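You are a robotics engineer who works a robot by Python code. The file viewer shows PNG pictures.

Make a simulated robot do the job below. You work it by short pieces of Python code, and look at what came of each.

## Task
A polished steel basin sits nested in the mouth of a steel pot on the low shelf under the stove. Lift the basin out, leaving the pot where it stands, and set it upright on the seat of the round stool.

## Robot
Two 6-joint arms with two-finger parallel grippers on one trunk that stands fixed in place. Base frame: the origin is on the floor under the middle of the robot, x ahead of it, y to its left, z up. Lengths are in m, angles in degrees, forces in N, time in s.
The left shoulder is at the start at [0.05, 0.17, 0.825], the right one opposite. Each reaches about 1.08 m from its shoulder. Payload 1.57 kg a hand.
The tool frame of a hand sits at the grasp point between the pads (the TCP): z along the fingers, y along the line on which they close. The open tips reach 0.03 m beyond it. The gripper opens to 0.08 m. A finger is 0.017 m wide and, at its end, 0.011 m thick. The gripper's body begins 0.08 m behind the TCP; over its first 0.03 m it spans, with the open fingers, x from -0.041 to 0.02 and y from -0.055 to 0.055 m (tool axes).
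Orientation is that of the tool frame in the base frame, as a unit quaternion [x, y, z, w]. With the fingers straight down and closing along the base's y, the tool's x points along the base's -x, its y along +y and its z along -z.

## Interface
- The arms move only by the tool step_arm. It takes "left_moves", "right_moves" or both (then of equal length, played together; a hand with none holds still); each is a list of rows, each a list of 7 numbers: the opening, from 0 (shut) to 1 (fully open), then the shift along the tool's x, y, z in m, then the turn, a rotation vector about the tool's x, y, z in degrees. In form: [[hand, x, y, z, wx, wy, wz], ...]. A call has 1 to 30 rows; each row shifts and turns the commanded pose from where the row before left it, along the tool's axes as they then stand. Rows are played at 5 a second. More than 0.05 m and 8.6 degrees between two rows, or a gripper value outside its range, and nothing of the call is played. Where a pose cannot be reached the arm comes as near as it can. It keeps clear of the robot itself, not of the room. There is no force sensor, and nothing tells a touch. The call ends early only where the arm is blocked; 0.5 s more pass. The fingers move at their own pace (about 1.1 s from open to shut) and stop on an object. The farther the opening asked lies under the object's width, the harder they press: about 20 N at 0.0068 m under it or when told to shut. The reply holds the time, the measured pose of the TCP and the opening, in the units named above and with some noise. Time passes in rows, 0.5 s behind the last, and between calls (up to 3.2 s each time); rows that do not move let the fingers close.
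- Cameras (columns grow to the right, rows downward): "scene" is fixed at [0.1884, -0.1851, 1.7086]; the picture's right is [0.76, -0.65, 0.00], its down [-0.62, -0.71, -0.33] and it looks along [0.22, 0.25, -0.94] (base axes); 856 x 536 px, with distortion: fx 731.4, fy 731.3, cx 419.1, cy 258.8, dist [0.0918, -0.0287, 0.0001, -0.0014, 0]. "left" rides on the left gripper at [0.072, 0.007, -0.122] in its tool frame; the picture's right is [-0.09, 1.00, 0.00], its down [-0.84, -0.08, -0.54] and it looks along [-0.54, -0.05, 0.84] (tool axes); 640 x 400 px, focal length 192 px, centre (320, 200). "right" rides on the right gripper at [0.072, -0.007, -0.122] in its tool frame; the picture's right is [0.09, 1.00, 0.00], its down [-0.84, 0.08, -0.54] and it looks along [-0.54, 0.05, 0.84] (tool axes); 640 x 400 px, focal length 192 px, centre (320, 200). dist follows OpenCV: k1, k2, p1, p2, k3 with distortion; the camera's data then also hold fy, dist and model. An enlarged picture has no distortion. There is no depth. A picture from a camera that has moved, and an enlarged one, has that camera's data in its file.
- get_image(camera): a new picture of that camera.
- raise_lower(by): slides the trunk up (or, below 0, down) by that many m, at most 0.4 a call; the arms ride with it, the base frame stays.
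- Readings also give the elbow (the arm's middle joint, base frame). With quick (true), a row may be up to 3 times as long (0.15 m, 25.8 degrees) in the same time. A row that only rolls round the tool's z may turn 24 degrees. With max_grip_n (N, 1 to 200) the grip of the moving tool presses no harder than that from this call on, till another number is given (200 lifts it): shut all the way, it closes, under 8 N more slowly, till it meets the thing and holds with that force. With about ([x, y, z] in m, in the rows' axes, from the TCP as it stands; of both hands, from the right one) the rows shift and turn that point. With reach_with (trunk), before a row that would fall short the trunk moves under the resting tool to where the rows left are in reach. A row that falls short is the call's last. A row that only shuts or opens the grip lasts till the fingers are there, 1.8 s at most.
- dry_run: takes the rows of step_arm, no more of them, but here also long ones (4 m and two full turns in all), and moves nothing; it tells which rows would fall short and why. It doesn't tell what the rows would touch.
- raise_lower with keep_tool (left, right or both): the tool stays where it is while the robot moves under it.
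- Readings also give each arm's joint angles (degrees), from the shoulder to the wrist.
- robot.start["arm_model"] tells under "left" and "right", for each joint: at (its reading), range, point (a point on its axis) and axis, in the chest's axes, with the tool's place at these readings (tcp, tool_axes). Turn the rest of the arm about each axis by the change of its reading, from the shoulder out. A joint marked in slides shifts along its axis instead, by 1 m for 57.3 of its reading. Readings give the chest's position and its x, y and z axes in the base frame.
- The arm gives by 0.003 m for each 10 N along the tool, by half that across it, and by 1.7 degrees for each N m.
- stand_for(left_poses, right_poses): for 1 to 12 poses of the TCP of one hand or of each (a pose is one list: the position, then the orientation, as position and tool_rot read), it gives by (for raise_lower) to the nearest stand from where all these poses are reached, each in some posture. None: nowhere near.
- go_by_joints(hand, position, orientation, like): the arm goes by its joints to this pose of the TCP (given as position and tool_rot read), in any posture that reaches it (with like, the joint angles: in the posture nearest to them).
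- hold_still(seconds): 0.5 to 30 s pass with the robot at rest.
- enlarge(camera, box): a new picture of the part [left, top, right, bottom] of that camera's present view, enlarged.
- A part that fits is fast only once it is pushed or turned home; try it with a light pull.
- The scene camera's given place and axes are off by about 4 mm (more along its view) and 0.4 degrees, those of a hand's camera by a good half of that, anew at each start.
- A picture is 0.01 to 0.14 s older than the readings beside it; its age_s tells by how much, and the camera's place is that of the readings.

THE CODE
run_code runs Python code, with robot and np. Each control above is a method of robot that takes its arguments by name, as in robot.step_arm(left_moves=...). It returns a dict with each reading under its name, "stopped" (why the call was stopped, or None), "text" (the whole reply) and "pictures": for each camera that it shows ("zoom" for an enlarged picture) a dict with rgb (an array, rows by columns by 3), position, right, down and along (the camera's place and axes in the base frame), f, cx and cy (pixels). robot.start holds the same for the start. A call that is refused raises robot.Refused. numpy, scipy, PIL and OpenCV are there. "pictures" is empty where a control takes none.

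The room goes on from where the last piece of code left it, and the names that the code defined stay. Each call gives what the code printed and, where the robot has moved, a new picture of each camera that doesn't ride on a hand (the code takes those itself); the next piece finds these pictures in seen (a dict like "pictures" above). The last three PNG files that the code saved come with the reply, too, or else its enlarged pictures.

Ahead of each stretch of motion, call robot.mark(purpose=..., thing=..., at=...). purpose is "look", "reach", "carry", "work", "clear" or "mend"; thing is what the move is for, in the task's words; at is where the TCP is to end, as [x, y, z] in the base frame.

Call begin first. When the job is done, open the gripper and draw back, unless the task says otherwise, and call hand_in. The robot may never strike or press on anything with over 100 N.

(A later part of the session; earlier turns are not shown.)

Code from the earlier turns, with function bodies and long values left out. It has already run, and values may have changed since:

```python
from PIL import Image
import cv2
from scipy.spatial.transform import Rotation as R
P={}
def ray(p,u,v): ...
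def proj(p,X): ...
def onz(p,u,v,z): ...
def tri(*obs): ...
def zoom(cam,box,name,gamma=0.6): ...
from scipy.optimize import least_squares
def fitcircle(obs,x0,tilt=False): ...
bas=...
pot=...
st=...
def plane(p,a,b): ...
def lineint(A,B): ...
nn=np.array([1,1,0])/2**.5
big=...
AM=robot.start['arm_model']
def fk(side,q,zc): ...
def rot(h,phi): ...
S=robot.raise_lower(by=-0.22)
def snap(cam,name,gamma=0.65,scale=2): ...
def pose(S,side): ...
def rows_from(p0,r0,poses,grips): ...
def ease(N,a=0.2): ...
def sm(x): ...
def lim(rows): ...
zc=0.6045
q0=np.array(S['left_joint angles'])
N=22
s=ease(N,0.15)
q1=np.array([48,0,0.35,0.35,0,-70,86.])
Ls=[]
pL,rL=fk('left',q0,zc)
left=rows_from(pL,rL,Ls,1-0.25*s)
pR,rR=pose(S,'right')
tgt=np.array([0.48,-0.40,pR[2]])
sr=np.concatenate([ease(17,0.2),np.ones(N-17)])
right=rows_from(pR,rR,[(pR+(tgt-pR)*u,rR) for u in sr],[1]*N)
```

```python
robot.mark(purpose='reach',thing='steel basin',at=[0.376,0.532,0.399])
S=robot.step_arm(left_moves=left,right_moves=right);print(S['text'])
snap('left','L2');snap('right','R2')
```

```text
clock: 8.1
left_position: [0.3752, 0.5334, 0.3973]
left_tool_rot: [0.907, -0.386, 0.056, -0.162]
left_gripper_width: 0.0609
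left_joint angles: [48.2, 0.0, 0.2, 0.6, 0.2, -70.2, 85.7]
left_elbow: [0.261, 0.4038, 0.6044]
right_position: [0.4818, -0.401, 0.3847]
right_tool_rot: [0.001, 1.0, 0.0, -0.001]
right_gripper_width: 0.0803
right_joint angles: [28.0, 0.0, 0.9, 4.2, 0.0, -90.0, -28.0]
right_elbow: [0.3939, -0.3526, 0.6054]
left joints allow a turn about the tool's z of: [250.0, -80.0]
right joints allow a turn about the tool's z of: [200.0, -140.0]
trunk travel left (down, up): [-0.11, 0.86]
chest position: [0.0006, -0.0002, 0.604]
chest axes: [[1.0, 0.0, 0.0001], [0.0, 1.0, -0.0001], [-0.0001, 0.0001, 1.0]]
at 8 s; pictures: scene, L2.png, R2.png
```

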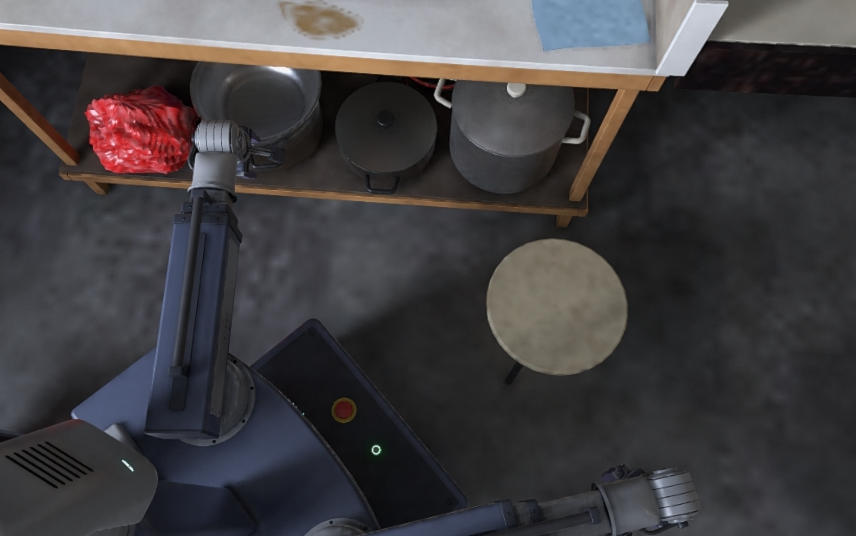

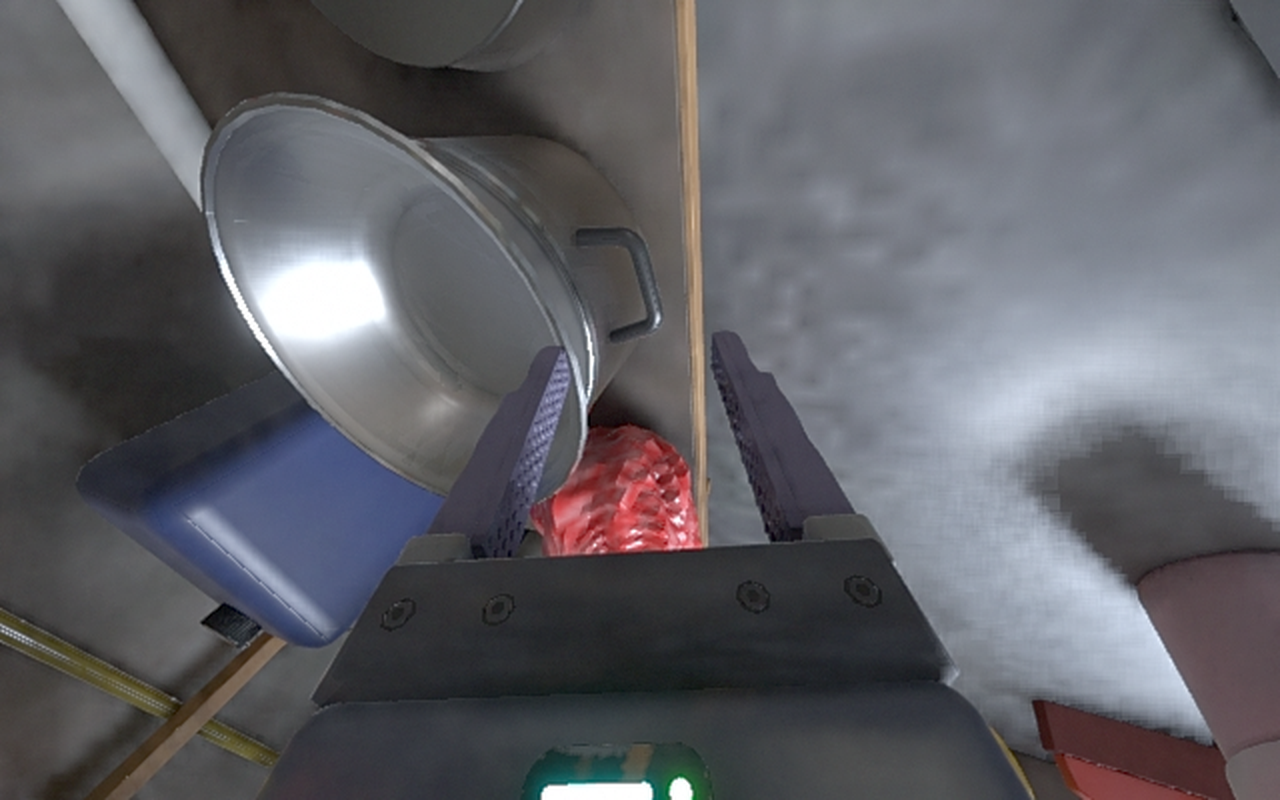

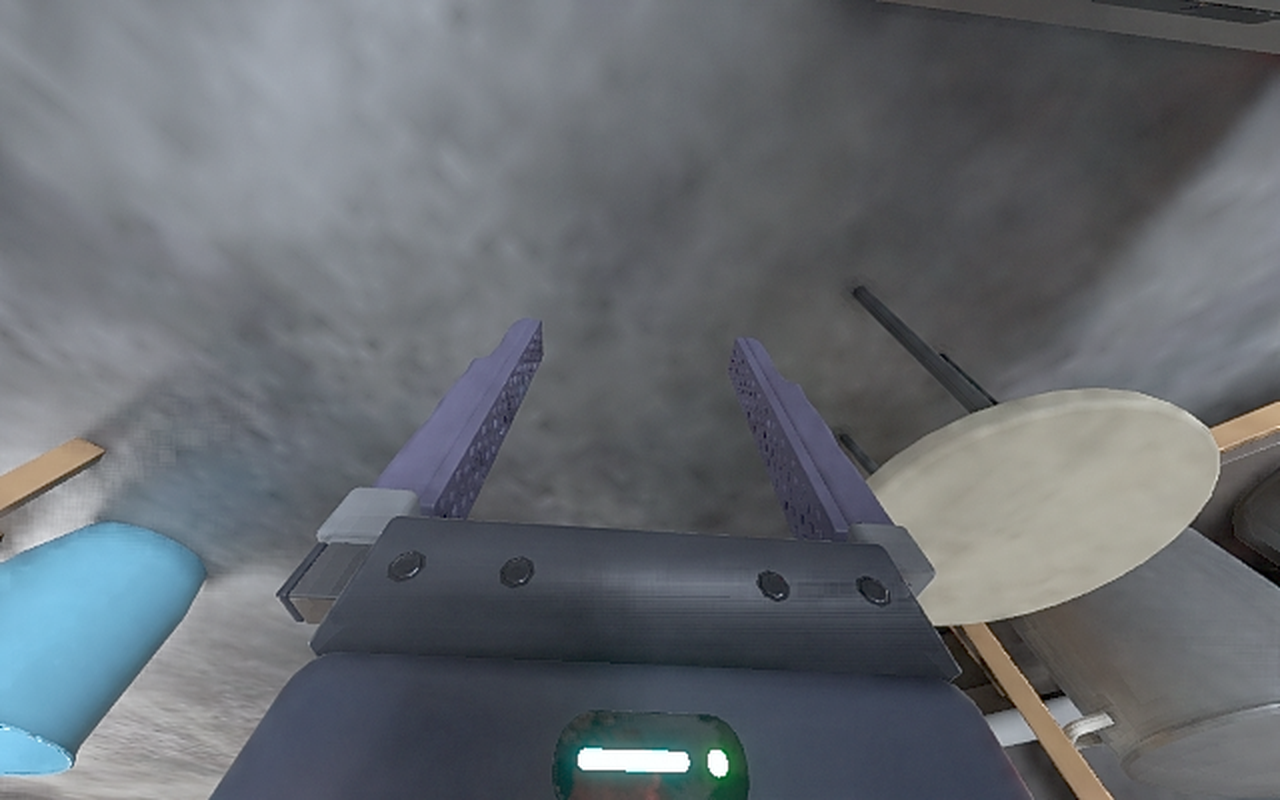

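```python
zoom('left',[90,35,350,265],'a1');zoom('left',[190,55,340,150],'a2');zoom('left',[240,120,340,230],'a3')
for k in ['a1','a2','a3']:
    im=Image.open(k+'.png');im.resize((1280,800),Image.LANCZOS).save(k+'.png')
```

```text
a1 (400, 640, 3)
a2 (400, 640, 3)
a3 (400, 640, 3)
at 8 s; pictures: a1.png, a2.png, a3.png
```

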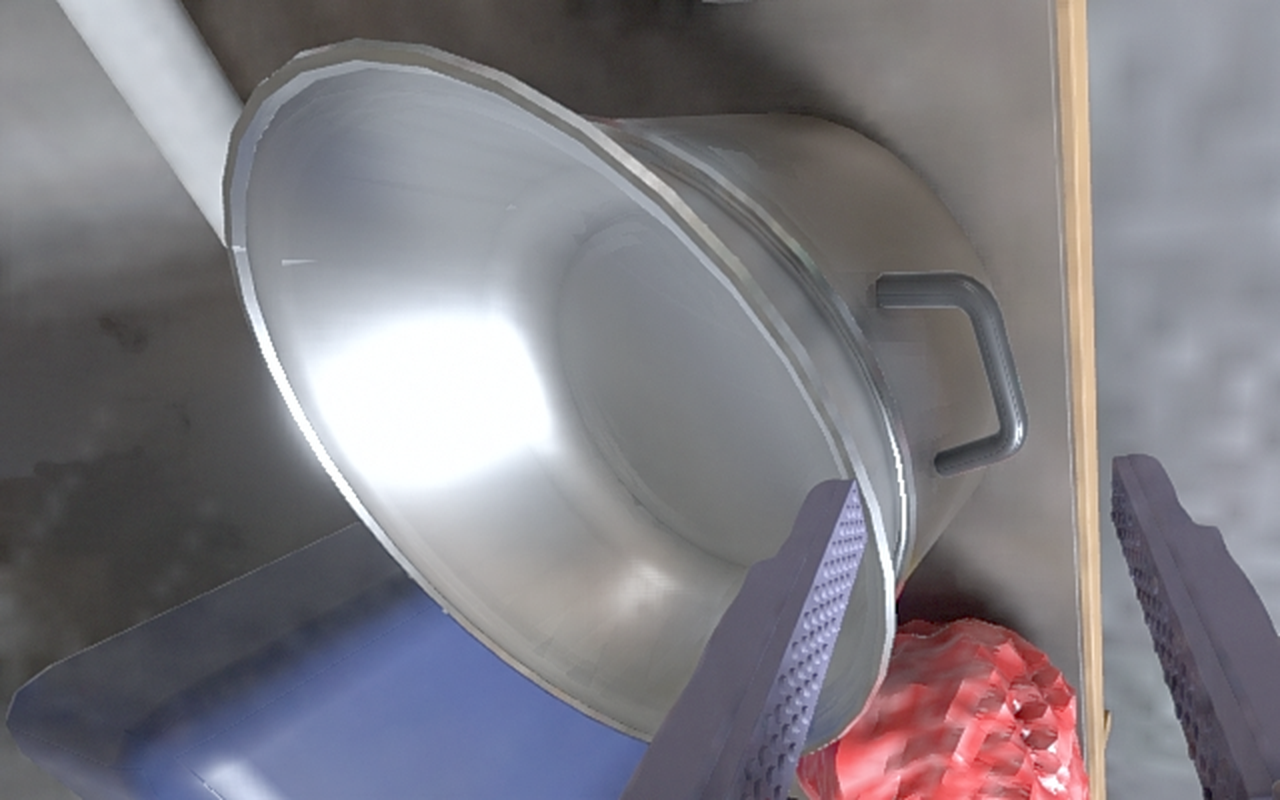

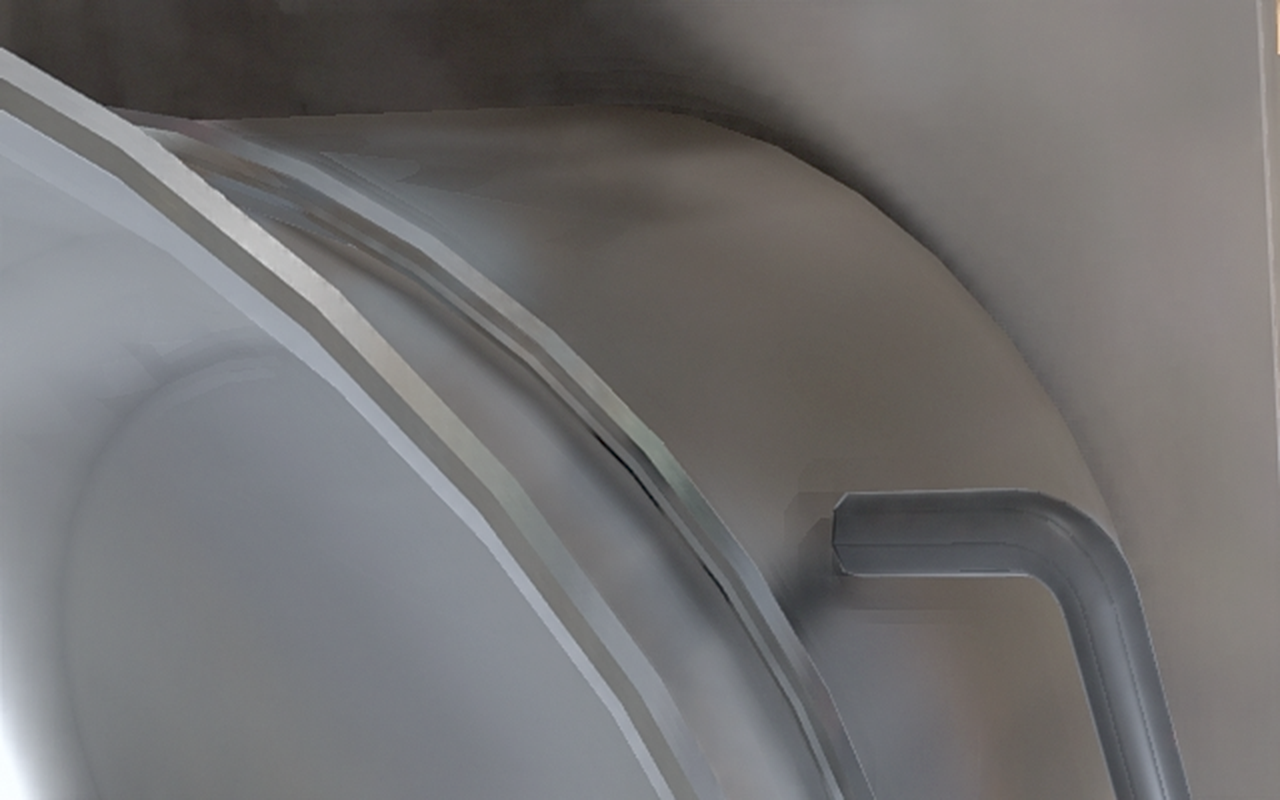

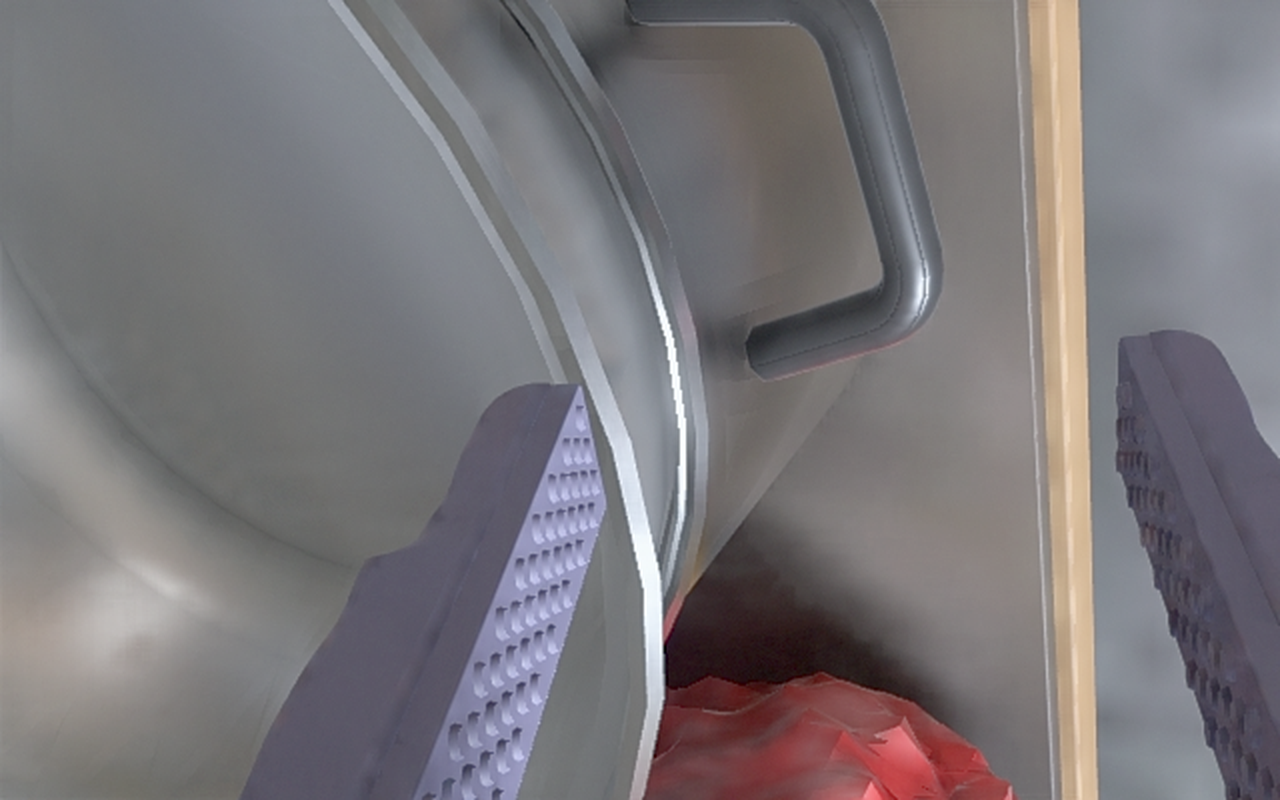

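```python
h=lambda L:[(u/2,v/2) for u,v in L]
ba=('a1',h([(360,40),(300,52),(260,85),(235,125),(224,180),(228,245),(245,315),(280,395),(330,480),(385,550),(445,612),(510,665),(580,712),(640,740),(835,740),(870,705),(890,660),(895,590),(875,510),(850,440),(810,365),(750,275),(690,207),(600,130),(500,70),(430,46)]))
print('basin',fitcircle(bas+[ba],[0.49,0.7,0.34,0.138]),fitcircle(bas+[ba],[0.49,0.7,0.34,0.138,0,0],True))
print('basin sc+a',fitcircle([bas[0],ba],[0.49,0.7,0.34,0.138]),'l+a',fitcircle([bas[1],ba],[0.49,0.7,0.34,0.138]))
pa=[('a2',h([(300,160),(430,238),(550,330),(662,440),(760,575),(830,695),(875,800)])),('a3',h([(550,0),(600,90),(640,180),(675,265),(697,345),(707,430),(705,520)]))]
print('pot',fitcircle(pot+pa,[0.49,0.7,0.3,0.12]))
fl=[('a1',h([(640,218),(600,230),(570,265),(558,320),(565,385),(590,440),(635,497),(690,540),(745,566)])),('s1',[(290,230),(300,185),(330,148),(380,120),(440,108),(500,115),(560,150),(595,205),(598,255),(295,285),(320,335)])]
print('floor',fitcircle(fl,[0.49,0.7,0.25,0.08]))
print('handle',tri((P['a1'],440,145),(P['s1'],511,415)),tri((P['a1'],470,232),(P['s1'],385,425)),tri((P['a1'],505,219),(P['s1'],402,479)))
print('stool',fitcircle(st+[('R2',h([(1218,460),(1200,420),(1150,395),(1090,388),(1000,403),(930,435),(880,472),(930,626),(1020,617),(1100,588),(1170,540),(1205,500)]))],[0.65,-0.07,0.3,0.14]))
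print('stool top only',fitcircle([st[0],('R2',h([(1170,540),(1100,588),(1020,617),(930,626)])),('L1',h([(0,358),(60,410),(130,455),(210,490),(290,511)])),('R1',h([(0,68),(50,160),(130,258),(230,345),(330,395),(420,413)]))],[0.65,-0.07,0.3,0.14]))
```

```text
basin (array([0.493 , 0.6911, 0.3537, 0.1393]), np.float64(0.003)) (array([ 0.4933,  0.6916,  0.3529,  0.139 ,  0.0073, -0.0032]), np.float64(0.0029))
basin sc+a (array([0.4928, 0.6909, 0.3541, 0.139 ]), np.float64(0.0032)) l+a (array([0.4915, 0.6871, 0.3551, 0.1395]), np.float64(0.0008))
pot (array([0.4937, 0.6867, 0.2958, 0.1177]), np.float64(0.004))
floor (array([0.4973, 0.7027, 0.2541, 0.0896]), np.float64(0.0023))
handle (array([0.45409545, 0.57380664, 0.27734754]), [0.0041, 0.0041]) (array([0.39894632, 0.62670326, 0.25710918]), [0.0038, 0.0038]) (array([0.38354569, 0.57488124, 0.28994852]), [0.004, 0.004])
stool (array([ 0.6554, -0.0697,  0.2935,  0.1423]), np.float64(0.0046))
stool top only (array([ 0.6555, -0.0694,  0.2984,  0.1398]), np.float64(0.0035))
at 8 s; pictures: none, as the robot has not moved
```

```python
def camof(n): return 'S' if n[0]=='s' else ('R' if n[0] in 'rR' else 'L')
def adj(p,e):
    A=np.stack([p['right'],p['down'],p['along']],1);q=dict(p)
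    q['position']=np.array(p['position'])+A@e[:3];B=A@R.from_rotvec(e[3:]).as_matrix()
    q['right'],q['down'],q['along']=B.T;return q
cont=[('a2',h([(600,438),(635,475),(700,555),(730,600),(830,790)])),('a3',h([(510,5),(560,85)]))]
sttop=[('s2',[(355,49),(410,43),(490,57),(560,99),(611,161),(637,230),(637,300),(613,369),(558,427),(489,461),(430,470),(361,459),(302,428),(253,387),(221,338)]),('R2',h([(1170,540),(1100,588),(1020,617),(930,626)])),('L1',h([(0,358),(60,410),(130,455),(210,490),(290,511)])),('R1',h([(0,68),(50,160),(130,258),(230,345),(330,395),(420,413),(560,380),(630,300),(660,190),(655,90)])),st[2],('l2',[(200,52),(160,88),(141,150),(150,210),(185,275),(240,332),(300,365),(360,373)])]
circ={'basin':(bas+[ba],[0.4915,0.687,0.355,0.139]),'pot':(pot+pa,[0.49,0.687,0.3,0.118]),'floor':(fl,[0.49,0.69,0.26,0.088]),'stool':(sttop,[0.655,-0.069,0.3,0.14])}
pts={'h1':[('a1',440,145),('s1',511,415)],'h2':[('a1',470,232),('s1',385,425)],'h3':[('a1',505,219),('s1',402,479)],
'corner':[('scene',586,215),('left',294,193),('right',312,174),('L1',284,239),('R1',310,216)],
'foot':[('s2',267,493),('R2',429,146),('L1',186,70)],'foot2':[('l2',495,149),('L1',266,104)]}
x0=np.concatenate([np.zeros(18)]+[c[1] for c in circ.values()]+[tri(*[(P[n],u,v) for n,u,v in o])[0] for o in pts.values()])
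def res(x):
    E={'S':x[:6],'L':x[6:12],'R':x[12:18]};r=[]
    r+=list(E['S']/np.array([.003,.003,.006,.005,.005,.005]))
    for k in 'LR': r+=list(E[k]/np.array([.0015,.0015,.003,.003,.003,.003]))
    i=18
    for k,(obs,_) in circ.items():
        c=x[i:i+4];i+=4
        for n,pp in obs:
            p=adj(P[n],E[camof(n)])
            for u,v in pp:
                X=onz(p,u,v,c[2]);dd=X-c[:3];Y=c[:3]+dd/np.linalg.norm(dd)*c[3]
                o,d=ray(p,u,v);tg=np.cross([0,0,1],dd);m=np.cross(tg,d);m/=np.linalg.norm(m)
                r.append((Y-o)@m/0.002)
    for k,obs in pts.items():
        X=x[i:i+3];i+=3
        for n,u,v in obs:
            o,d=ray(adj(P[n],E[camof(n)]),u,v);r+=list(np.cross(X-o,d)/0.003)
    return np.array(r)
sol=least_squares(res,x0,loss='soft_l1',x_scale=0.01);x=sol.x
print(np.sqrt(np.mean(sol.fun**2)));E={'S':x[:6],'L':x[6:12],'R':x[12:18]}
for k in E: print(k,E[k][:3].round(4),np.degrees(E[k][3:]).round(2))
i=18;C={}
for k in circ: C[k]=x[i:i+4];print(k,x[i:i+4].round(4));i+=4
for k in pts: print(k,x[i:i+3].round(4));i+=3
# radius of the contact line at the pot's rim height
for n,pp in cont:
    print([np.linalg.norm(onz(adj(P[n],E['L']),u,v,C['pot'][2])[:2]-C['basin'][:2]).round(4) for u,v in pp])
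```

```text
0.45455964741288624
S [0.0005 0.0011 0.0059] [-0.21  0.16 -0.18]
L [-0.0009 -0.001  -0.0007] [ 0.12 -0.   -0.  ]
R [ 0.0003  0.0012 -0.0001] [-0.05  0.02  0.09]
basin [0.4916 0.6812 0.3579 0.1365]
pot [0.4926 0.6833 0.3022 0.1201]
floor [0.491  0.6823 0.27   0.0864]
stool [ 0.6547 -0.0702  0.2999  0.1385]
h1 [0.4456 0.5477 0.315 ]
h2 [0.3974 0.6056 0.2799]
h3 [0.3843 0.5727 0.2824]
corner [0.9058 0.0561 0.1537]
foot [ 0.5379 -0.1071  0.0077]
foot2 [0.618  0.0506 0.0207]
[np.float64(0.1116), np.float64(0.1117), np.float64(0.1118), np.float64(0.1116), np.float64(0.1114)]
[np.float64(0.112), np.float64(0.1114)]
at 8 s; pictures: none, as the robot has not moved
```

```python
c=C['basin'][:3].copy();c[1]=0.682
# handle roots on the pot wall
for u,v in [(417,266)]:
    o,d=ray(adj(P['a2'],E['L']),u,v);ts=np.linspace(0,.5,2001);X=o+ts[:,None]*d;k=np.argmax(np.linalg.norm(X[:,:2]-c[:2],axis=1)<0.114);print('handle root',X[k])
o,d=ray(adj(P['a3'],E['L']),376,176);X=o+ts[:,None]*d;k=np.argmax(np.linalg.norm(X[:,:2]-c[:2],axis=1)<0.114);print('handle root',X[k])
hd=np.degrees(np.arctan2(c[1]-.17,c[0]-.05));phi=25.5
H=np.array([np.cos(np.radians(hd)),np.sin(np.radians(hd)),0])
rg=rot(hd,phi);pg=c-0.133*H+0.013*rg.apply([0,0,1]);print(hd,pg)
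zc=0.604
ppre=pg-0.003*H;ppre[2]=zc-0.2198*np.cos(np.radians(phi))
p0,r0=pose(S,'left')
from scipy.spatial.transform import Slerp
def level_path(p0,r0,p1,r1,s):
    sl=Slerp([0,1],R.concatenate([r0,r1]));out=[]
    w0=p0-0.2198*r0.apply([0,0,1]);w1=p1-0.2198*r1.apply([0,0,1]);w1[2]=w0[2]
    for u in s:
        r=sl(min(u,1));out.append((w0+(w1-w0)*u+0.2198*r.apply([0,0,1]),r))
    return out
path=level_path(p0,r0,ppre,rg,ease(5,.3));rows=rows_from(p0,r0,path,[0.76]*5);print(lim(rows),path[-1][0])
t=robot.dry_run(left_moves=rows)['text'];print(t)
if t.startswith('every'):
    robot.mark(purpose='reach',thing='steel basin',at=[float(v) for v in pg])
    S=robot.step_arm(left_moves=rows);print(S['text'])
    snap('left','L3');zoom('left',[150,40,420,260],'b1');Image.open('b1.png').resize((1280,800),Image.LANCZOS).save('b1.png')
```

```text
handle root [0.45853161 0.57299693 0.27039201]
handle root [0.39909422 0.61544925 0.26865679]
49.22057063530716 [0.40841252 0.58552641 0.34618054]
(np.float64(0.0162), np.float64(2.13)) [0.40645307 0.58325472 0.40580953]
every row is in reach
clock: 9.7
left_position: [0.4064, 0.5836, 0.4055]
left_tool_rot: [0.914, -0.34, 0.076, -0.208]
left_gripper_width: 0.0609
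left_joint angles: [49.0, 0.0, 1.2, 1.7, -0.3, -64.4, 90.2]
left_elbow: [0.2804, 0.4336, 0.6077]
right_position: [0.4818, -0.401, 0.3847]
right_tool_rot: [0.001, 1.0, 0.0, -0.001]
right_gripper_width: 0.0803
right_joint angles: [28.0, 0.0, 0.9, 4.2, 0.0, -90.0, -28.0]
right_elbow: [0.3939, -0.3526, 0.6054]
left joints allow a turn about the tool's z of: [260.0, -80.0]
trunk travel left (down, up): [-0.11, 0.86]
chest position: [0.0006, -0.0002, 0.604]
chest axes: [[1.0, 0.0, 0.0], [0.0, 1.0, -0.0002], [0.0, 0.0002, 1.0]]
b1 (400, 640, 3)
at 10 s; pictures: scene, L3.png, b1.png
```

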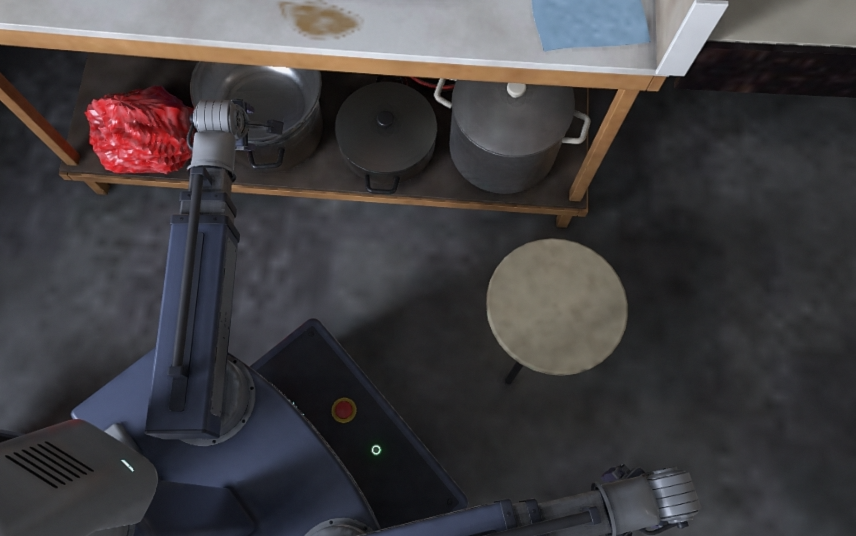

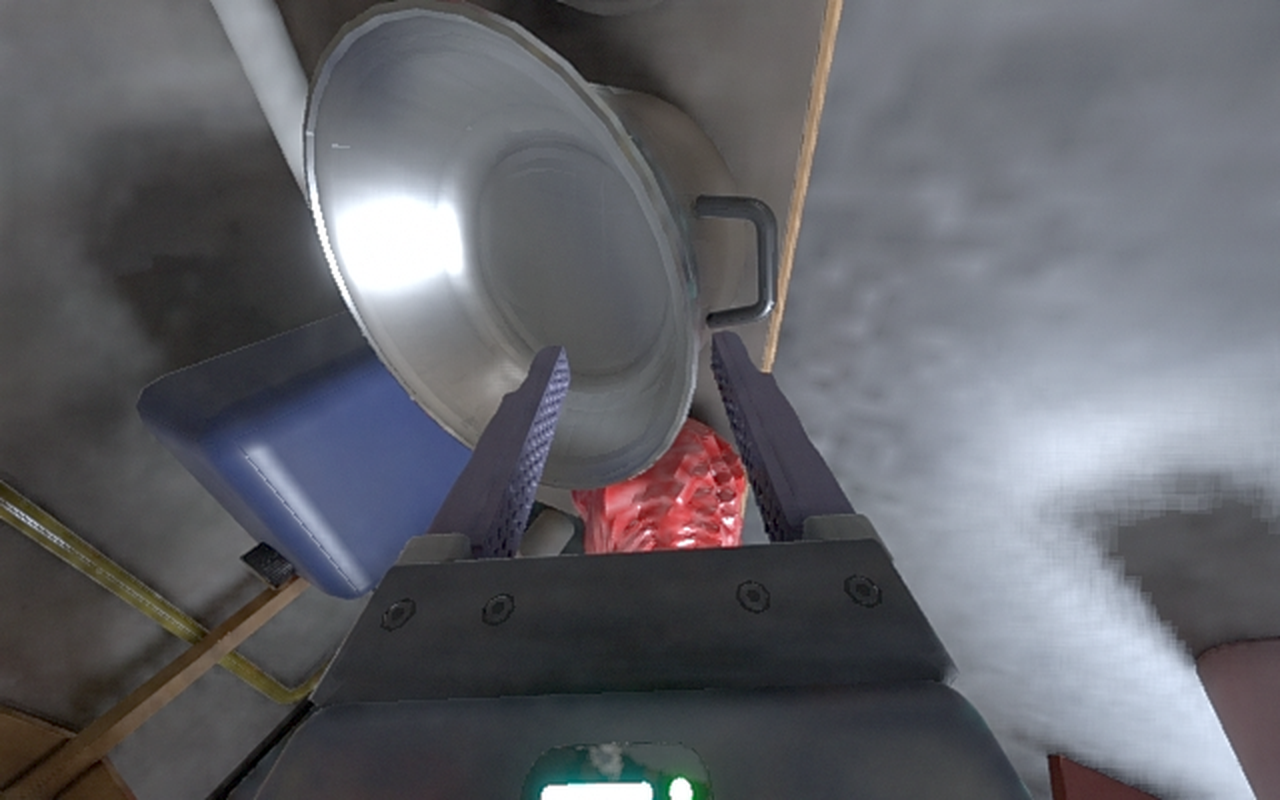

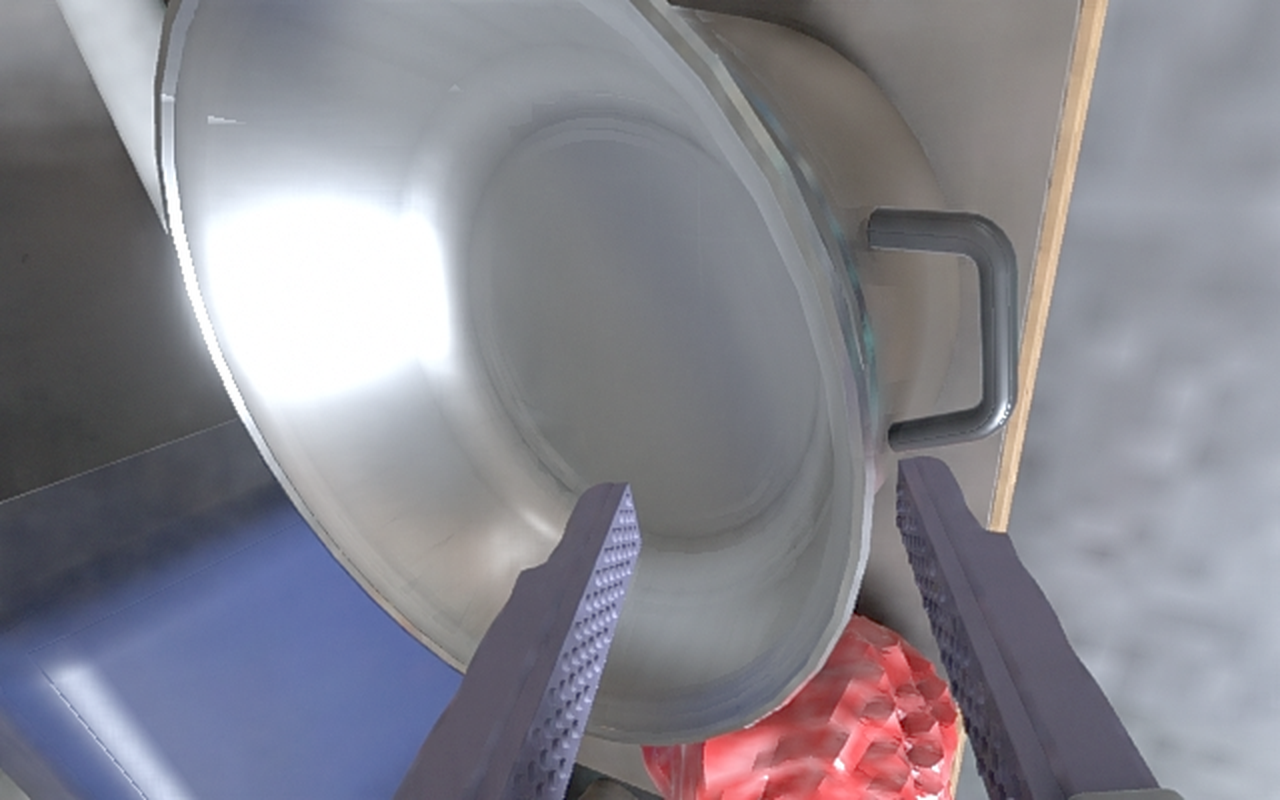

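```python
bb=('b1',h([(170,0),(157,70),(156,150),(166,230),(190,305),(235,410),(290,500),(350,580),(420,645),(465,675),(600,738),(665,745),(735,733),(790,700),(835,645),(860,590),(872,510)]))
bc=('L3',h([(430,1),(385,3),(345,25),(318,65),(530,38),(570,65)]))
circ['basin']=(bas+[ba,bb],list(C['basin']))
circ['floor']=(fl+[('b1',h([(600,116),(530,135),(485,185),(468,260),(480,350),(520,440),(570,497),(680,540),(750,525),(800,465),(680,132)]))],list(C['floor']))
pts={'h1':[('a1',440,145),('b1',436,114)],'h2':[('a1',470,232),('b1',446,219),('s1',385,425)],'h3':[('a1',505,219),('b1',497,209),('s1',402,479)],'seam':[('a1',119,124.5),('b1',84,49)],
'corner':pts['corner'],'foot':pts['foot'],'foot2':pts['foot2']}
x0=np.concatenate([x[:18]]+[c_[1] for c_ in circ.values()]+[tri(*[(P[n],u,v) for n,u,v in o])[0] for o in pts.values()])
sol=least_squares(res,x0,loss='soft_l1',x_scale=0.01);x=sol.x
print(np.sqrt(np.mean(sol.fun**2)));E={'S':x[:6],'L':x[6:12],'R':x[12:18]}
for k in E: print(k,E[k][:3].round(4),np.degrees(E[k][3:]).round(2))
i=18
for k in circ: C[k]=x[i:i+4];print(k,x[i:i+4].round(4));i+=4
for k in pts: print(k,x[i:i+3].round(4));i+=3
def circle(c,r=None,n=120):
    th=np.linspace(0,2*np.pi,n);r=c[3] if r is None else r
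    return np.stack([c[0]+r*np.cos(th),c[1]+r*np.sin(th),c[2]+0*th],1)
im=np.array(Image.open('b1.png'));p=adj(P['b1'],E['L'])
for k,col in [('basin',(255,0,0)),('pot',(0,255,0)),('floor',(255,255,0))]:
    for u,v in proj(p,circle(C[k])): cv2.circle(im,(int(2*u),int(2*v)),2,col,-1)
pl,rl=pose(S,'left')
for y in [-.0305,.0305]:
    for xx in [-.006,.006]:
        u,v=proj(p,pl+rl.apply([xx,y,.03]))[0];cv2.circle(im,(int(2*u),int(2*v)),3,(0,255,255),-1)
Image.fromarray(im).save('ov.png')
bead=C['basin'][:3]-(C['basin'][3]-.0035)*H
for dz in [0,.02,.04,.06]: print(dz,rl.inv().apply(bead-(pl-[0,0,dz])).round(4))
```

```text
0.46230969825931106
S [0.0009 0.0013 0.0038] [-0.19  0.14 -0.22]
L [-0.0006 -0.0003 -0.0009] [ 0.14  0.   -0.02]
R [ 0.0004  0.0016 -0.0004] [-0.05  0.03  0.08]
basin [0.4915 0.6824 0.3581 0.1369]
pot [0.4923 0.6839 0.3025 0.1206]
floor [0.4906 0.6833 0.2706 0.0866]
stool [ 0.655  -0.0701  0.3003  0.1386]
h1 [0.4552 0.5704 0.2749]
h2 [0.3972 0.6108 0.2738]
h3 [0.3834 0.5741 0.282 ]
seam [0.6256 0.6841 0.3565]
corner [0.9062 0.0563 0.1538]
foot [ 0.5381 -0.107   0.0081]
foot2 [0.6182 0.0509 0.0215]
0 [0.     0.0232 0.0415]
0.02 [-0.      0.0146  0.0234]
0.04 [-0.0001  0.006   0.0054]
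0.06 [-0.0001 -0.0027 -0.0126]
at 10 s; pictures: ov.png
```

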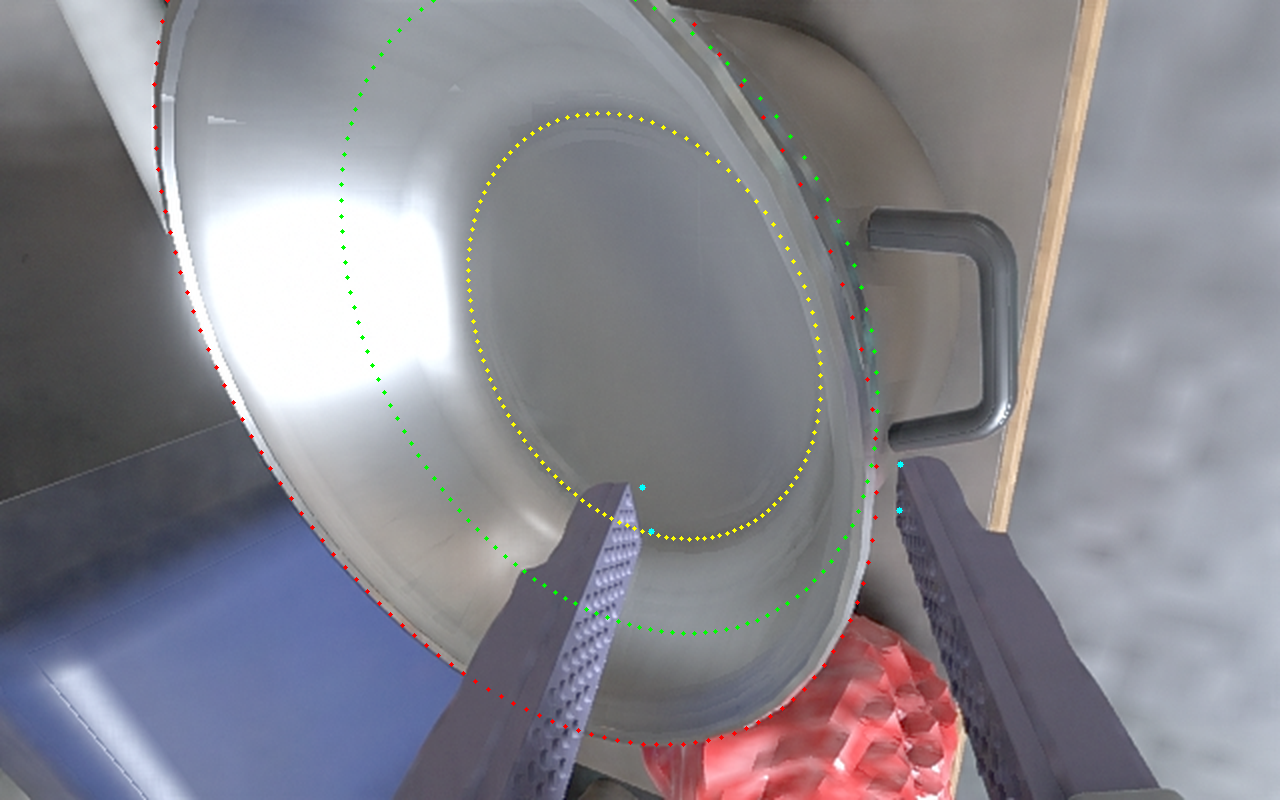

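```python
robot.mark(purpose='reach',thing='steel basin',at=[0.408,0.585,0.345])
S=robot.raise_lower(by=-0.061);print(S['text'])
snap('left','L4');zoom('left',[230,90,410,290],'c1');Image.open('c1.png').resize((1280,800),Image.LANCZOS).save('c1.png')
pl,rl=pose(S,'left');print(rl.inv().apply(bead-pl))
im=np.array(Image.open('L4.png'));p=adj(P['L4'],E['L'])
for k,col in [('basin',(255,0,0)),('pot',(0,255,0))]:
    for u,v in proj(p,circle(C[k])): cv2.circle(im,(int(2*u),int(2*v)),2,col,-1)
Image.fromarray(im).save('L4.png')
```

```text
clock: 11.0
left_position: [0.4076, 0.5828, 0.3449]
left_tool_rot: [0.914, -0.342, 0.075, -0.206]
left_gripper_width: 0.0609
left_joint angles: [49.0, 0.0, 1.3, 1.7, -0.3, -64.5, 90.1]
left_elbow: [0.2791, 0.4327, 0.5441]
right_position: [0.4819, -0.3994, 0.3244]
right_tool_rot: [0.001, 1.0, 0.0, -0.001]
right_gripper_width: 0.0803
right_joint angles: [28.0, 0.0, 0.9, 4.2, 0.0, -90.0, -28.0]
right_elbow: [0.3934, -0.3534, 0.5454]
trunk travel left (down, up): [-0.049, 0.921]
chest position: [0.0001, -0.0005, 0.5439]
chest axes: [[1.0, 0.0, 0.0], [0.0, 1.0, -0.0002], [0.0, 0.0002, 1.0]]
c1 (400, 640, 3)
[-0.0015656  -0.00270695 -0.01326112]
at 11 s; pictures: scene, c1.png, L4.png
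```

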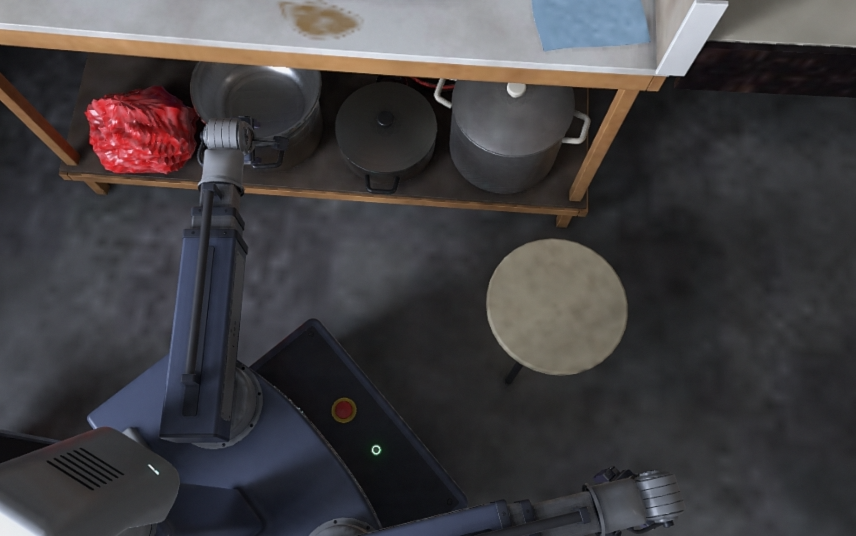

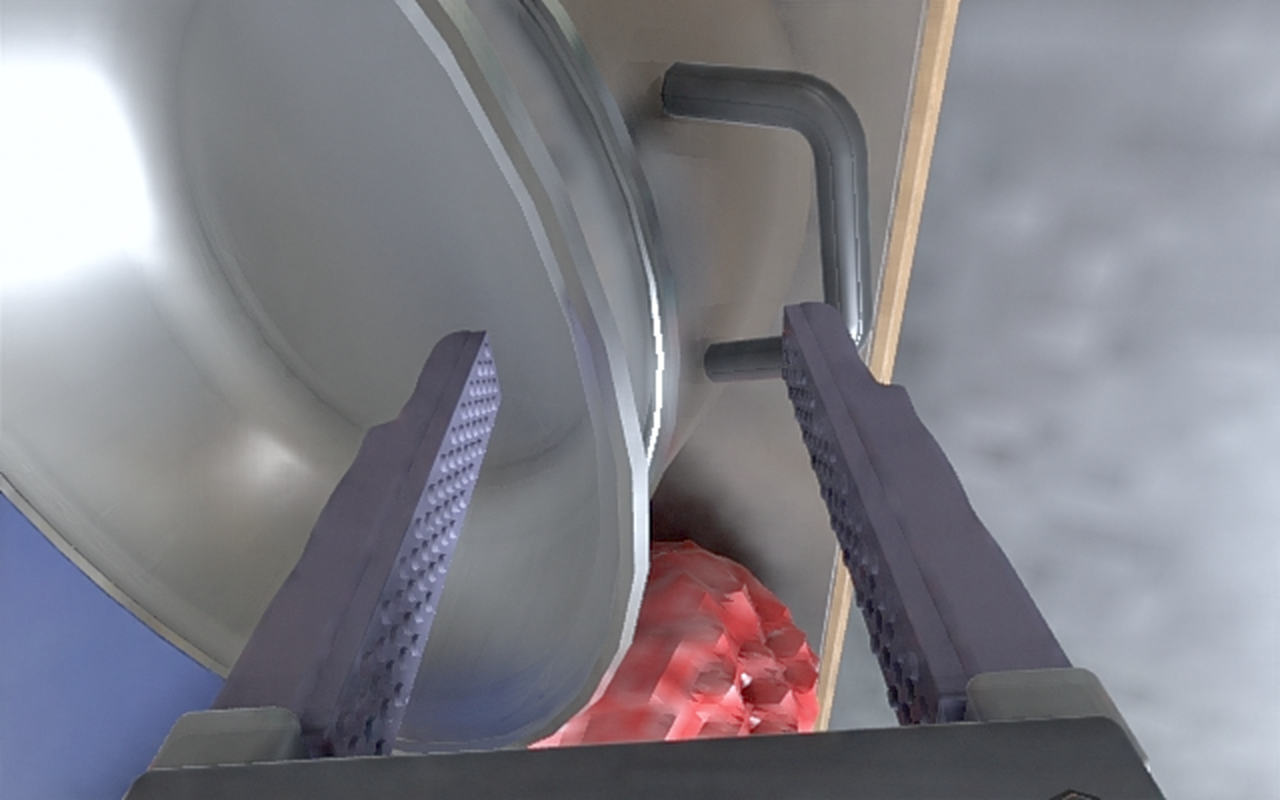

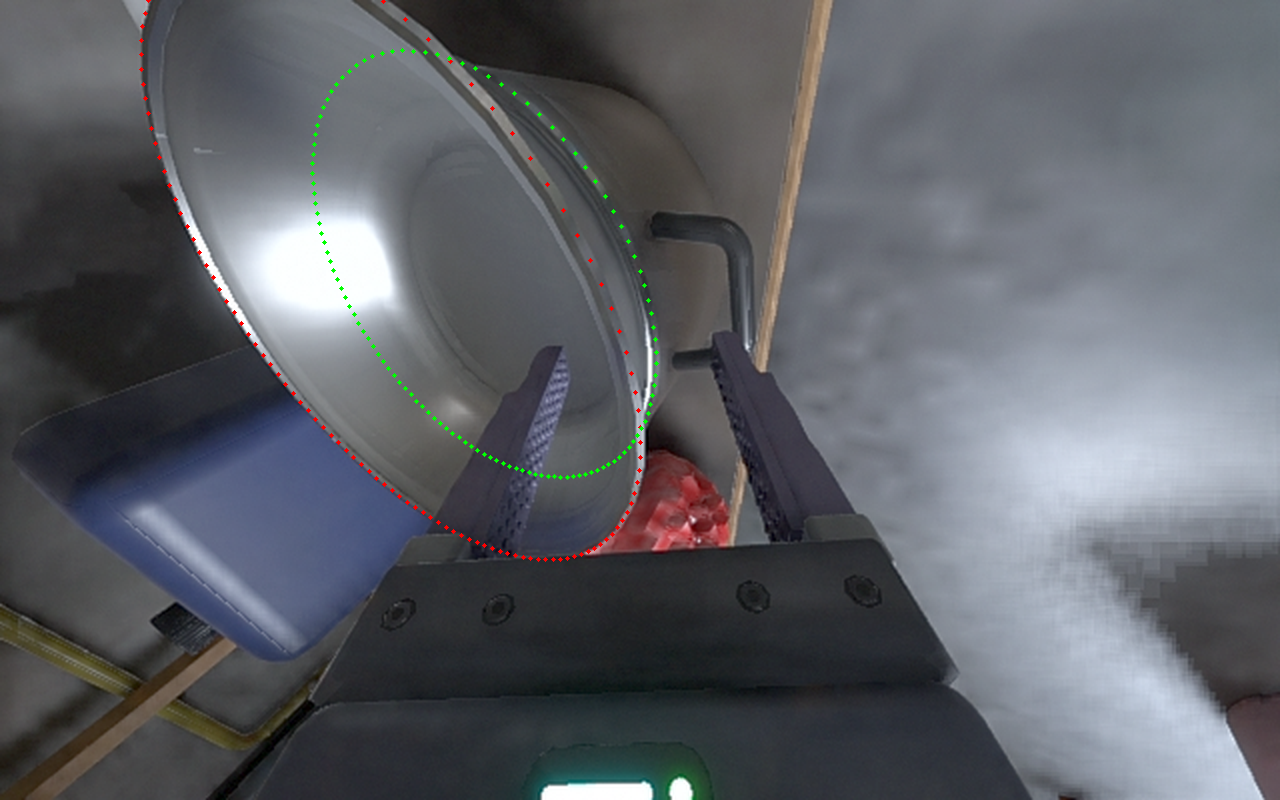

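```python
d=rl.inv().apply(0.002*H)
robot.mark(purpose='reach',thing='steel basin',at=[0.408,0.585,0.345])
S=robot.step_arm(left_moves=[[0.6,*map(float,d),0,0,0],[0,0,0,0,0,0,0]]);print(S['text'])
def ov(name,cs,cam='L'):
    im=np.array(Image.open(name+'.png'));p=adj(P[name],E[cam]);k=im.shape[1]/P[name]['rgb'].shape[1]
    for X,col in cs:
        for u,v in proj(p,X): cv2.circle(im,(int(k*u),int(k*v)),2,col,-1)
    Image.fromarray(im).save(name+'_ov.png')
snap('left','L5');zoom('left',[230,90,410,290],'c2');Image.open('c2.png').resize((1280,800),Image.LANCZOS).save('c2.png')
ov('L5',[(circle(C['basin']),(255,0,0)),(circle(C['pot']),(0,255,0))])
```

```text
clock: 12.2
left_position: [0.4092, 0.586, 0.3443]
left_tool_rot: [0.912, -0.345, 0.076, -0.211]
left_gripper_width: 0.0085
left_joint angles: [49.0, 0.0, 1.3, 1.7, -0.3, -64.0, 89.7]
left_elbow: [0.2823, 0.4349, 0.5443]
right_position: [0.482, -0.3996, 0.3224]
right_tool_rot: [0.001, 1.0, 0.0, -0.001]
right_gripper_width: 0.0803
right_joint angles: [28.0, 0.0, 0.9, 4.2, 0.0, -90.0, -28.0]
right_elbow: [0.3939, -0.3545, 0.5439]
left joints allow a turn about the tool's z of: [260.0, -80.0]
trunk travel left (down, up): [-0.049, 0.921]
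chest position: [-0.0017, 0.001, 0.5425]
chest axes: [[1.0, 0.0, 0.0], [0.0, 1.0, -0.0002], [0.0, 0.0002, 1.0]]
c2 (400, 640, 3)
at 12 s; pictures: scene, L5.png, c2.png, L5_ov.png
```

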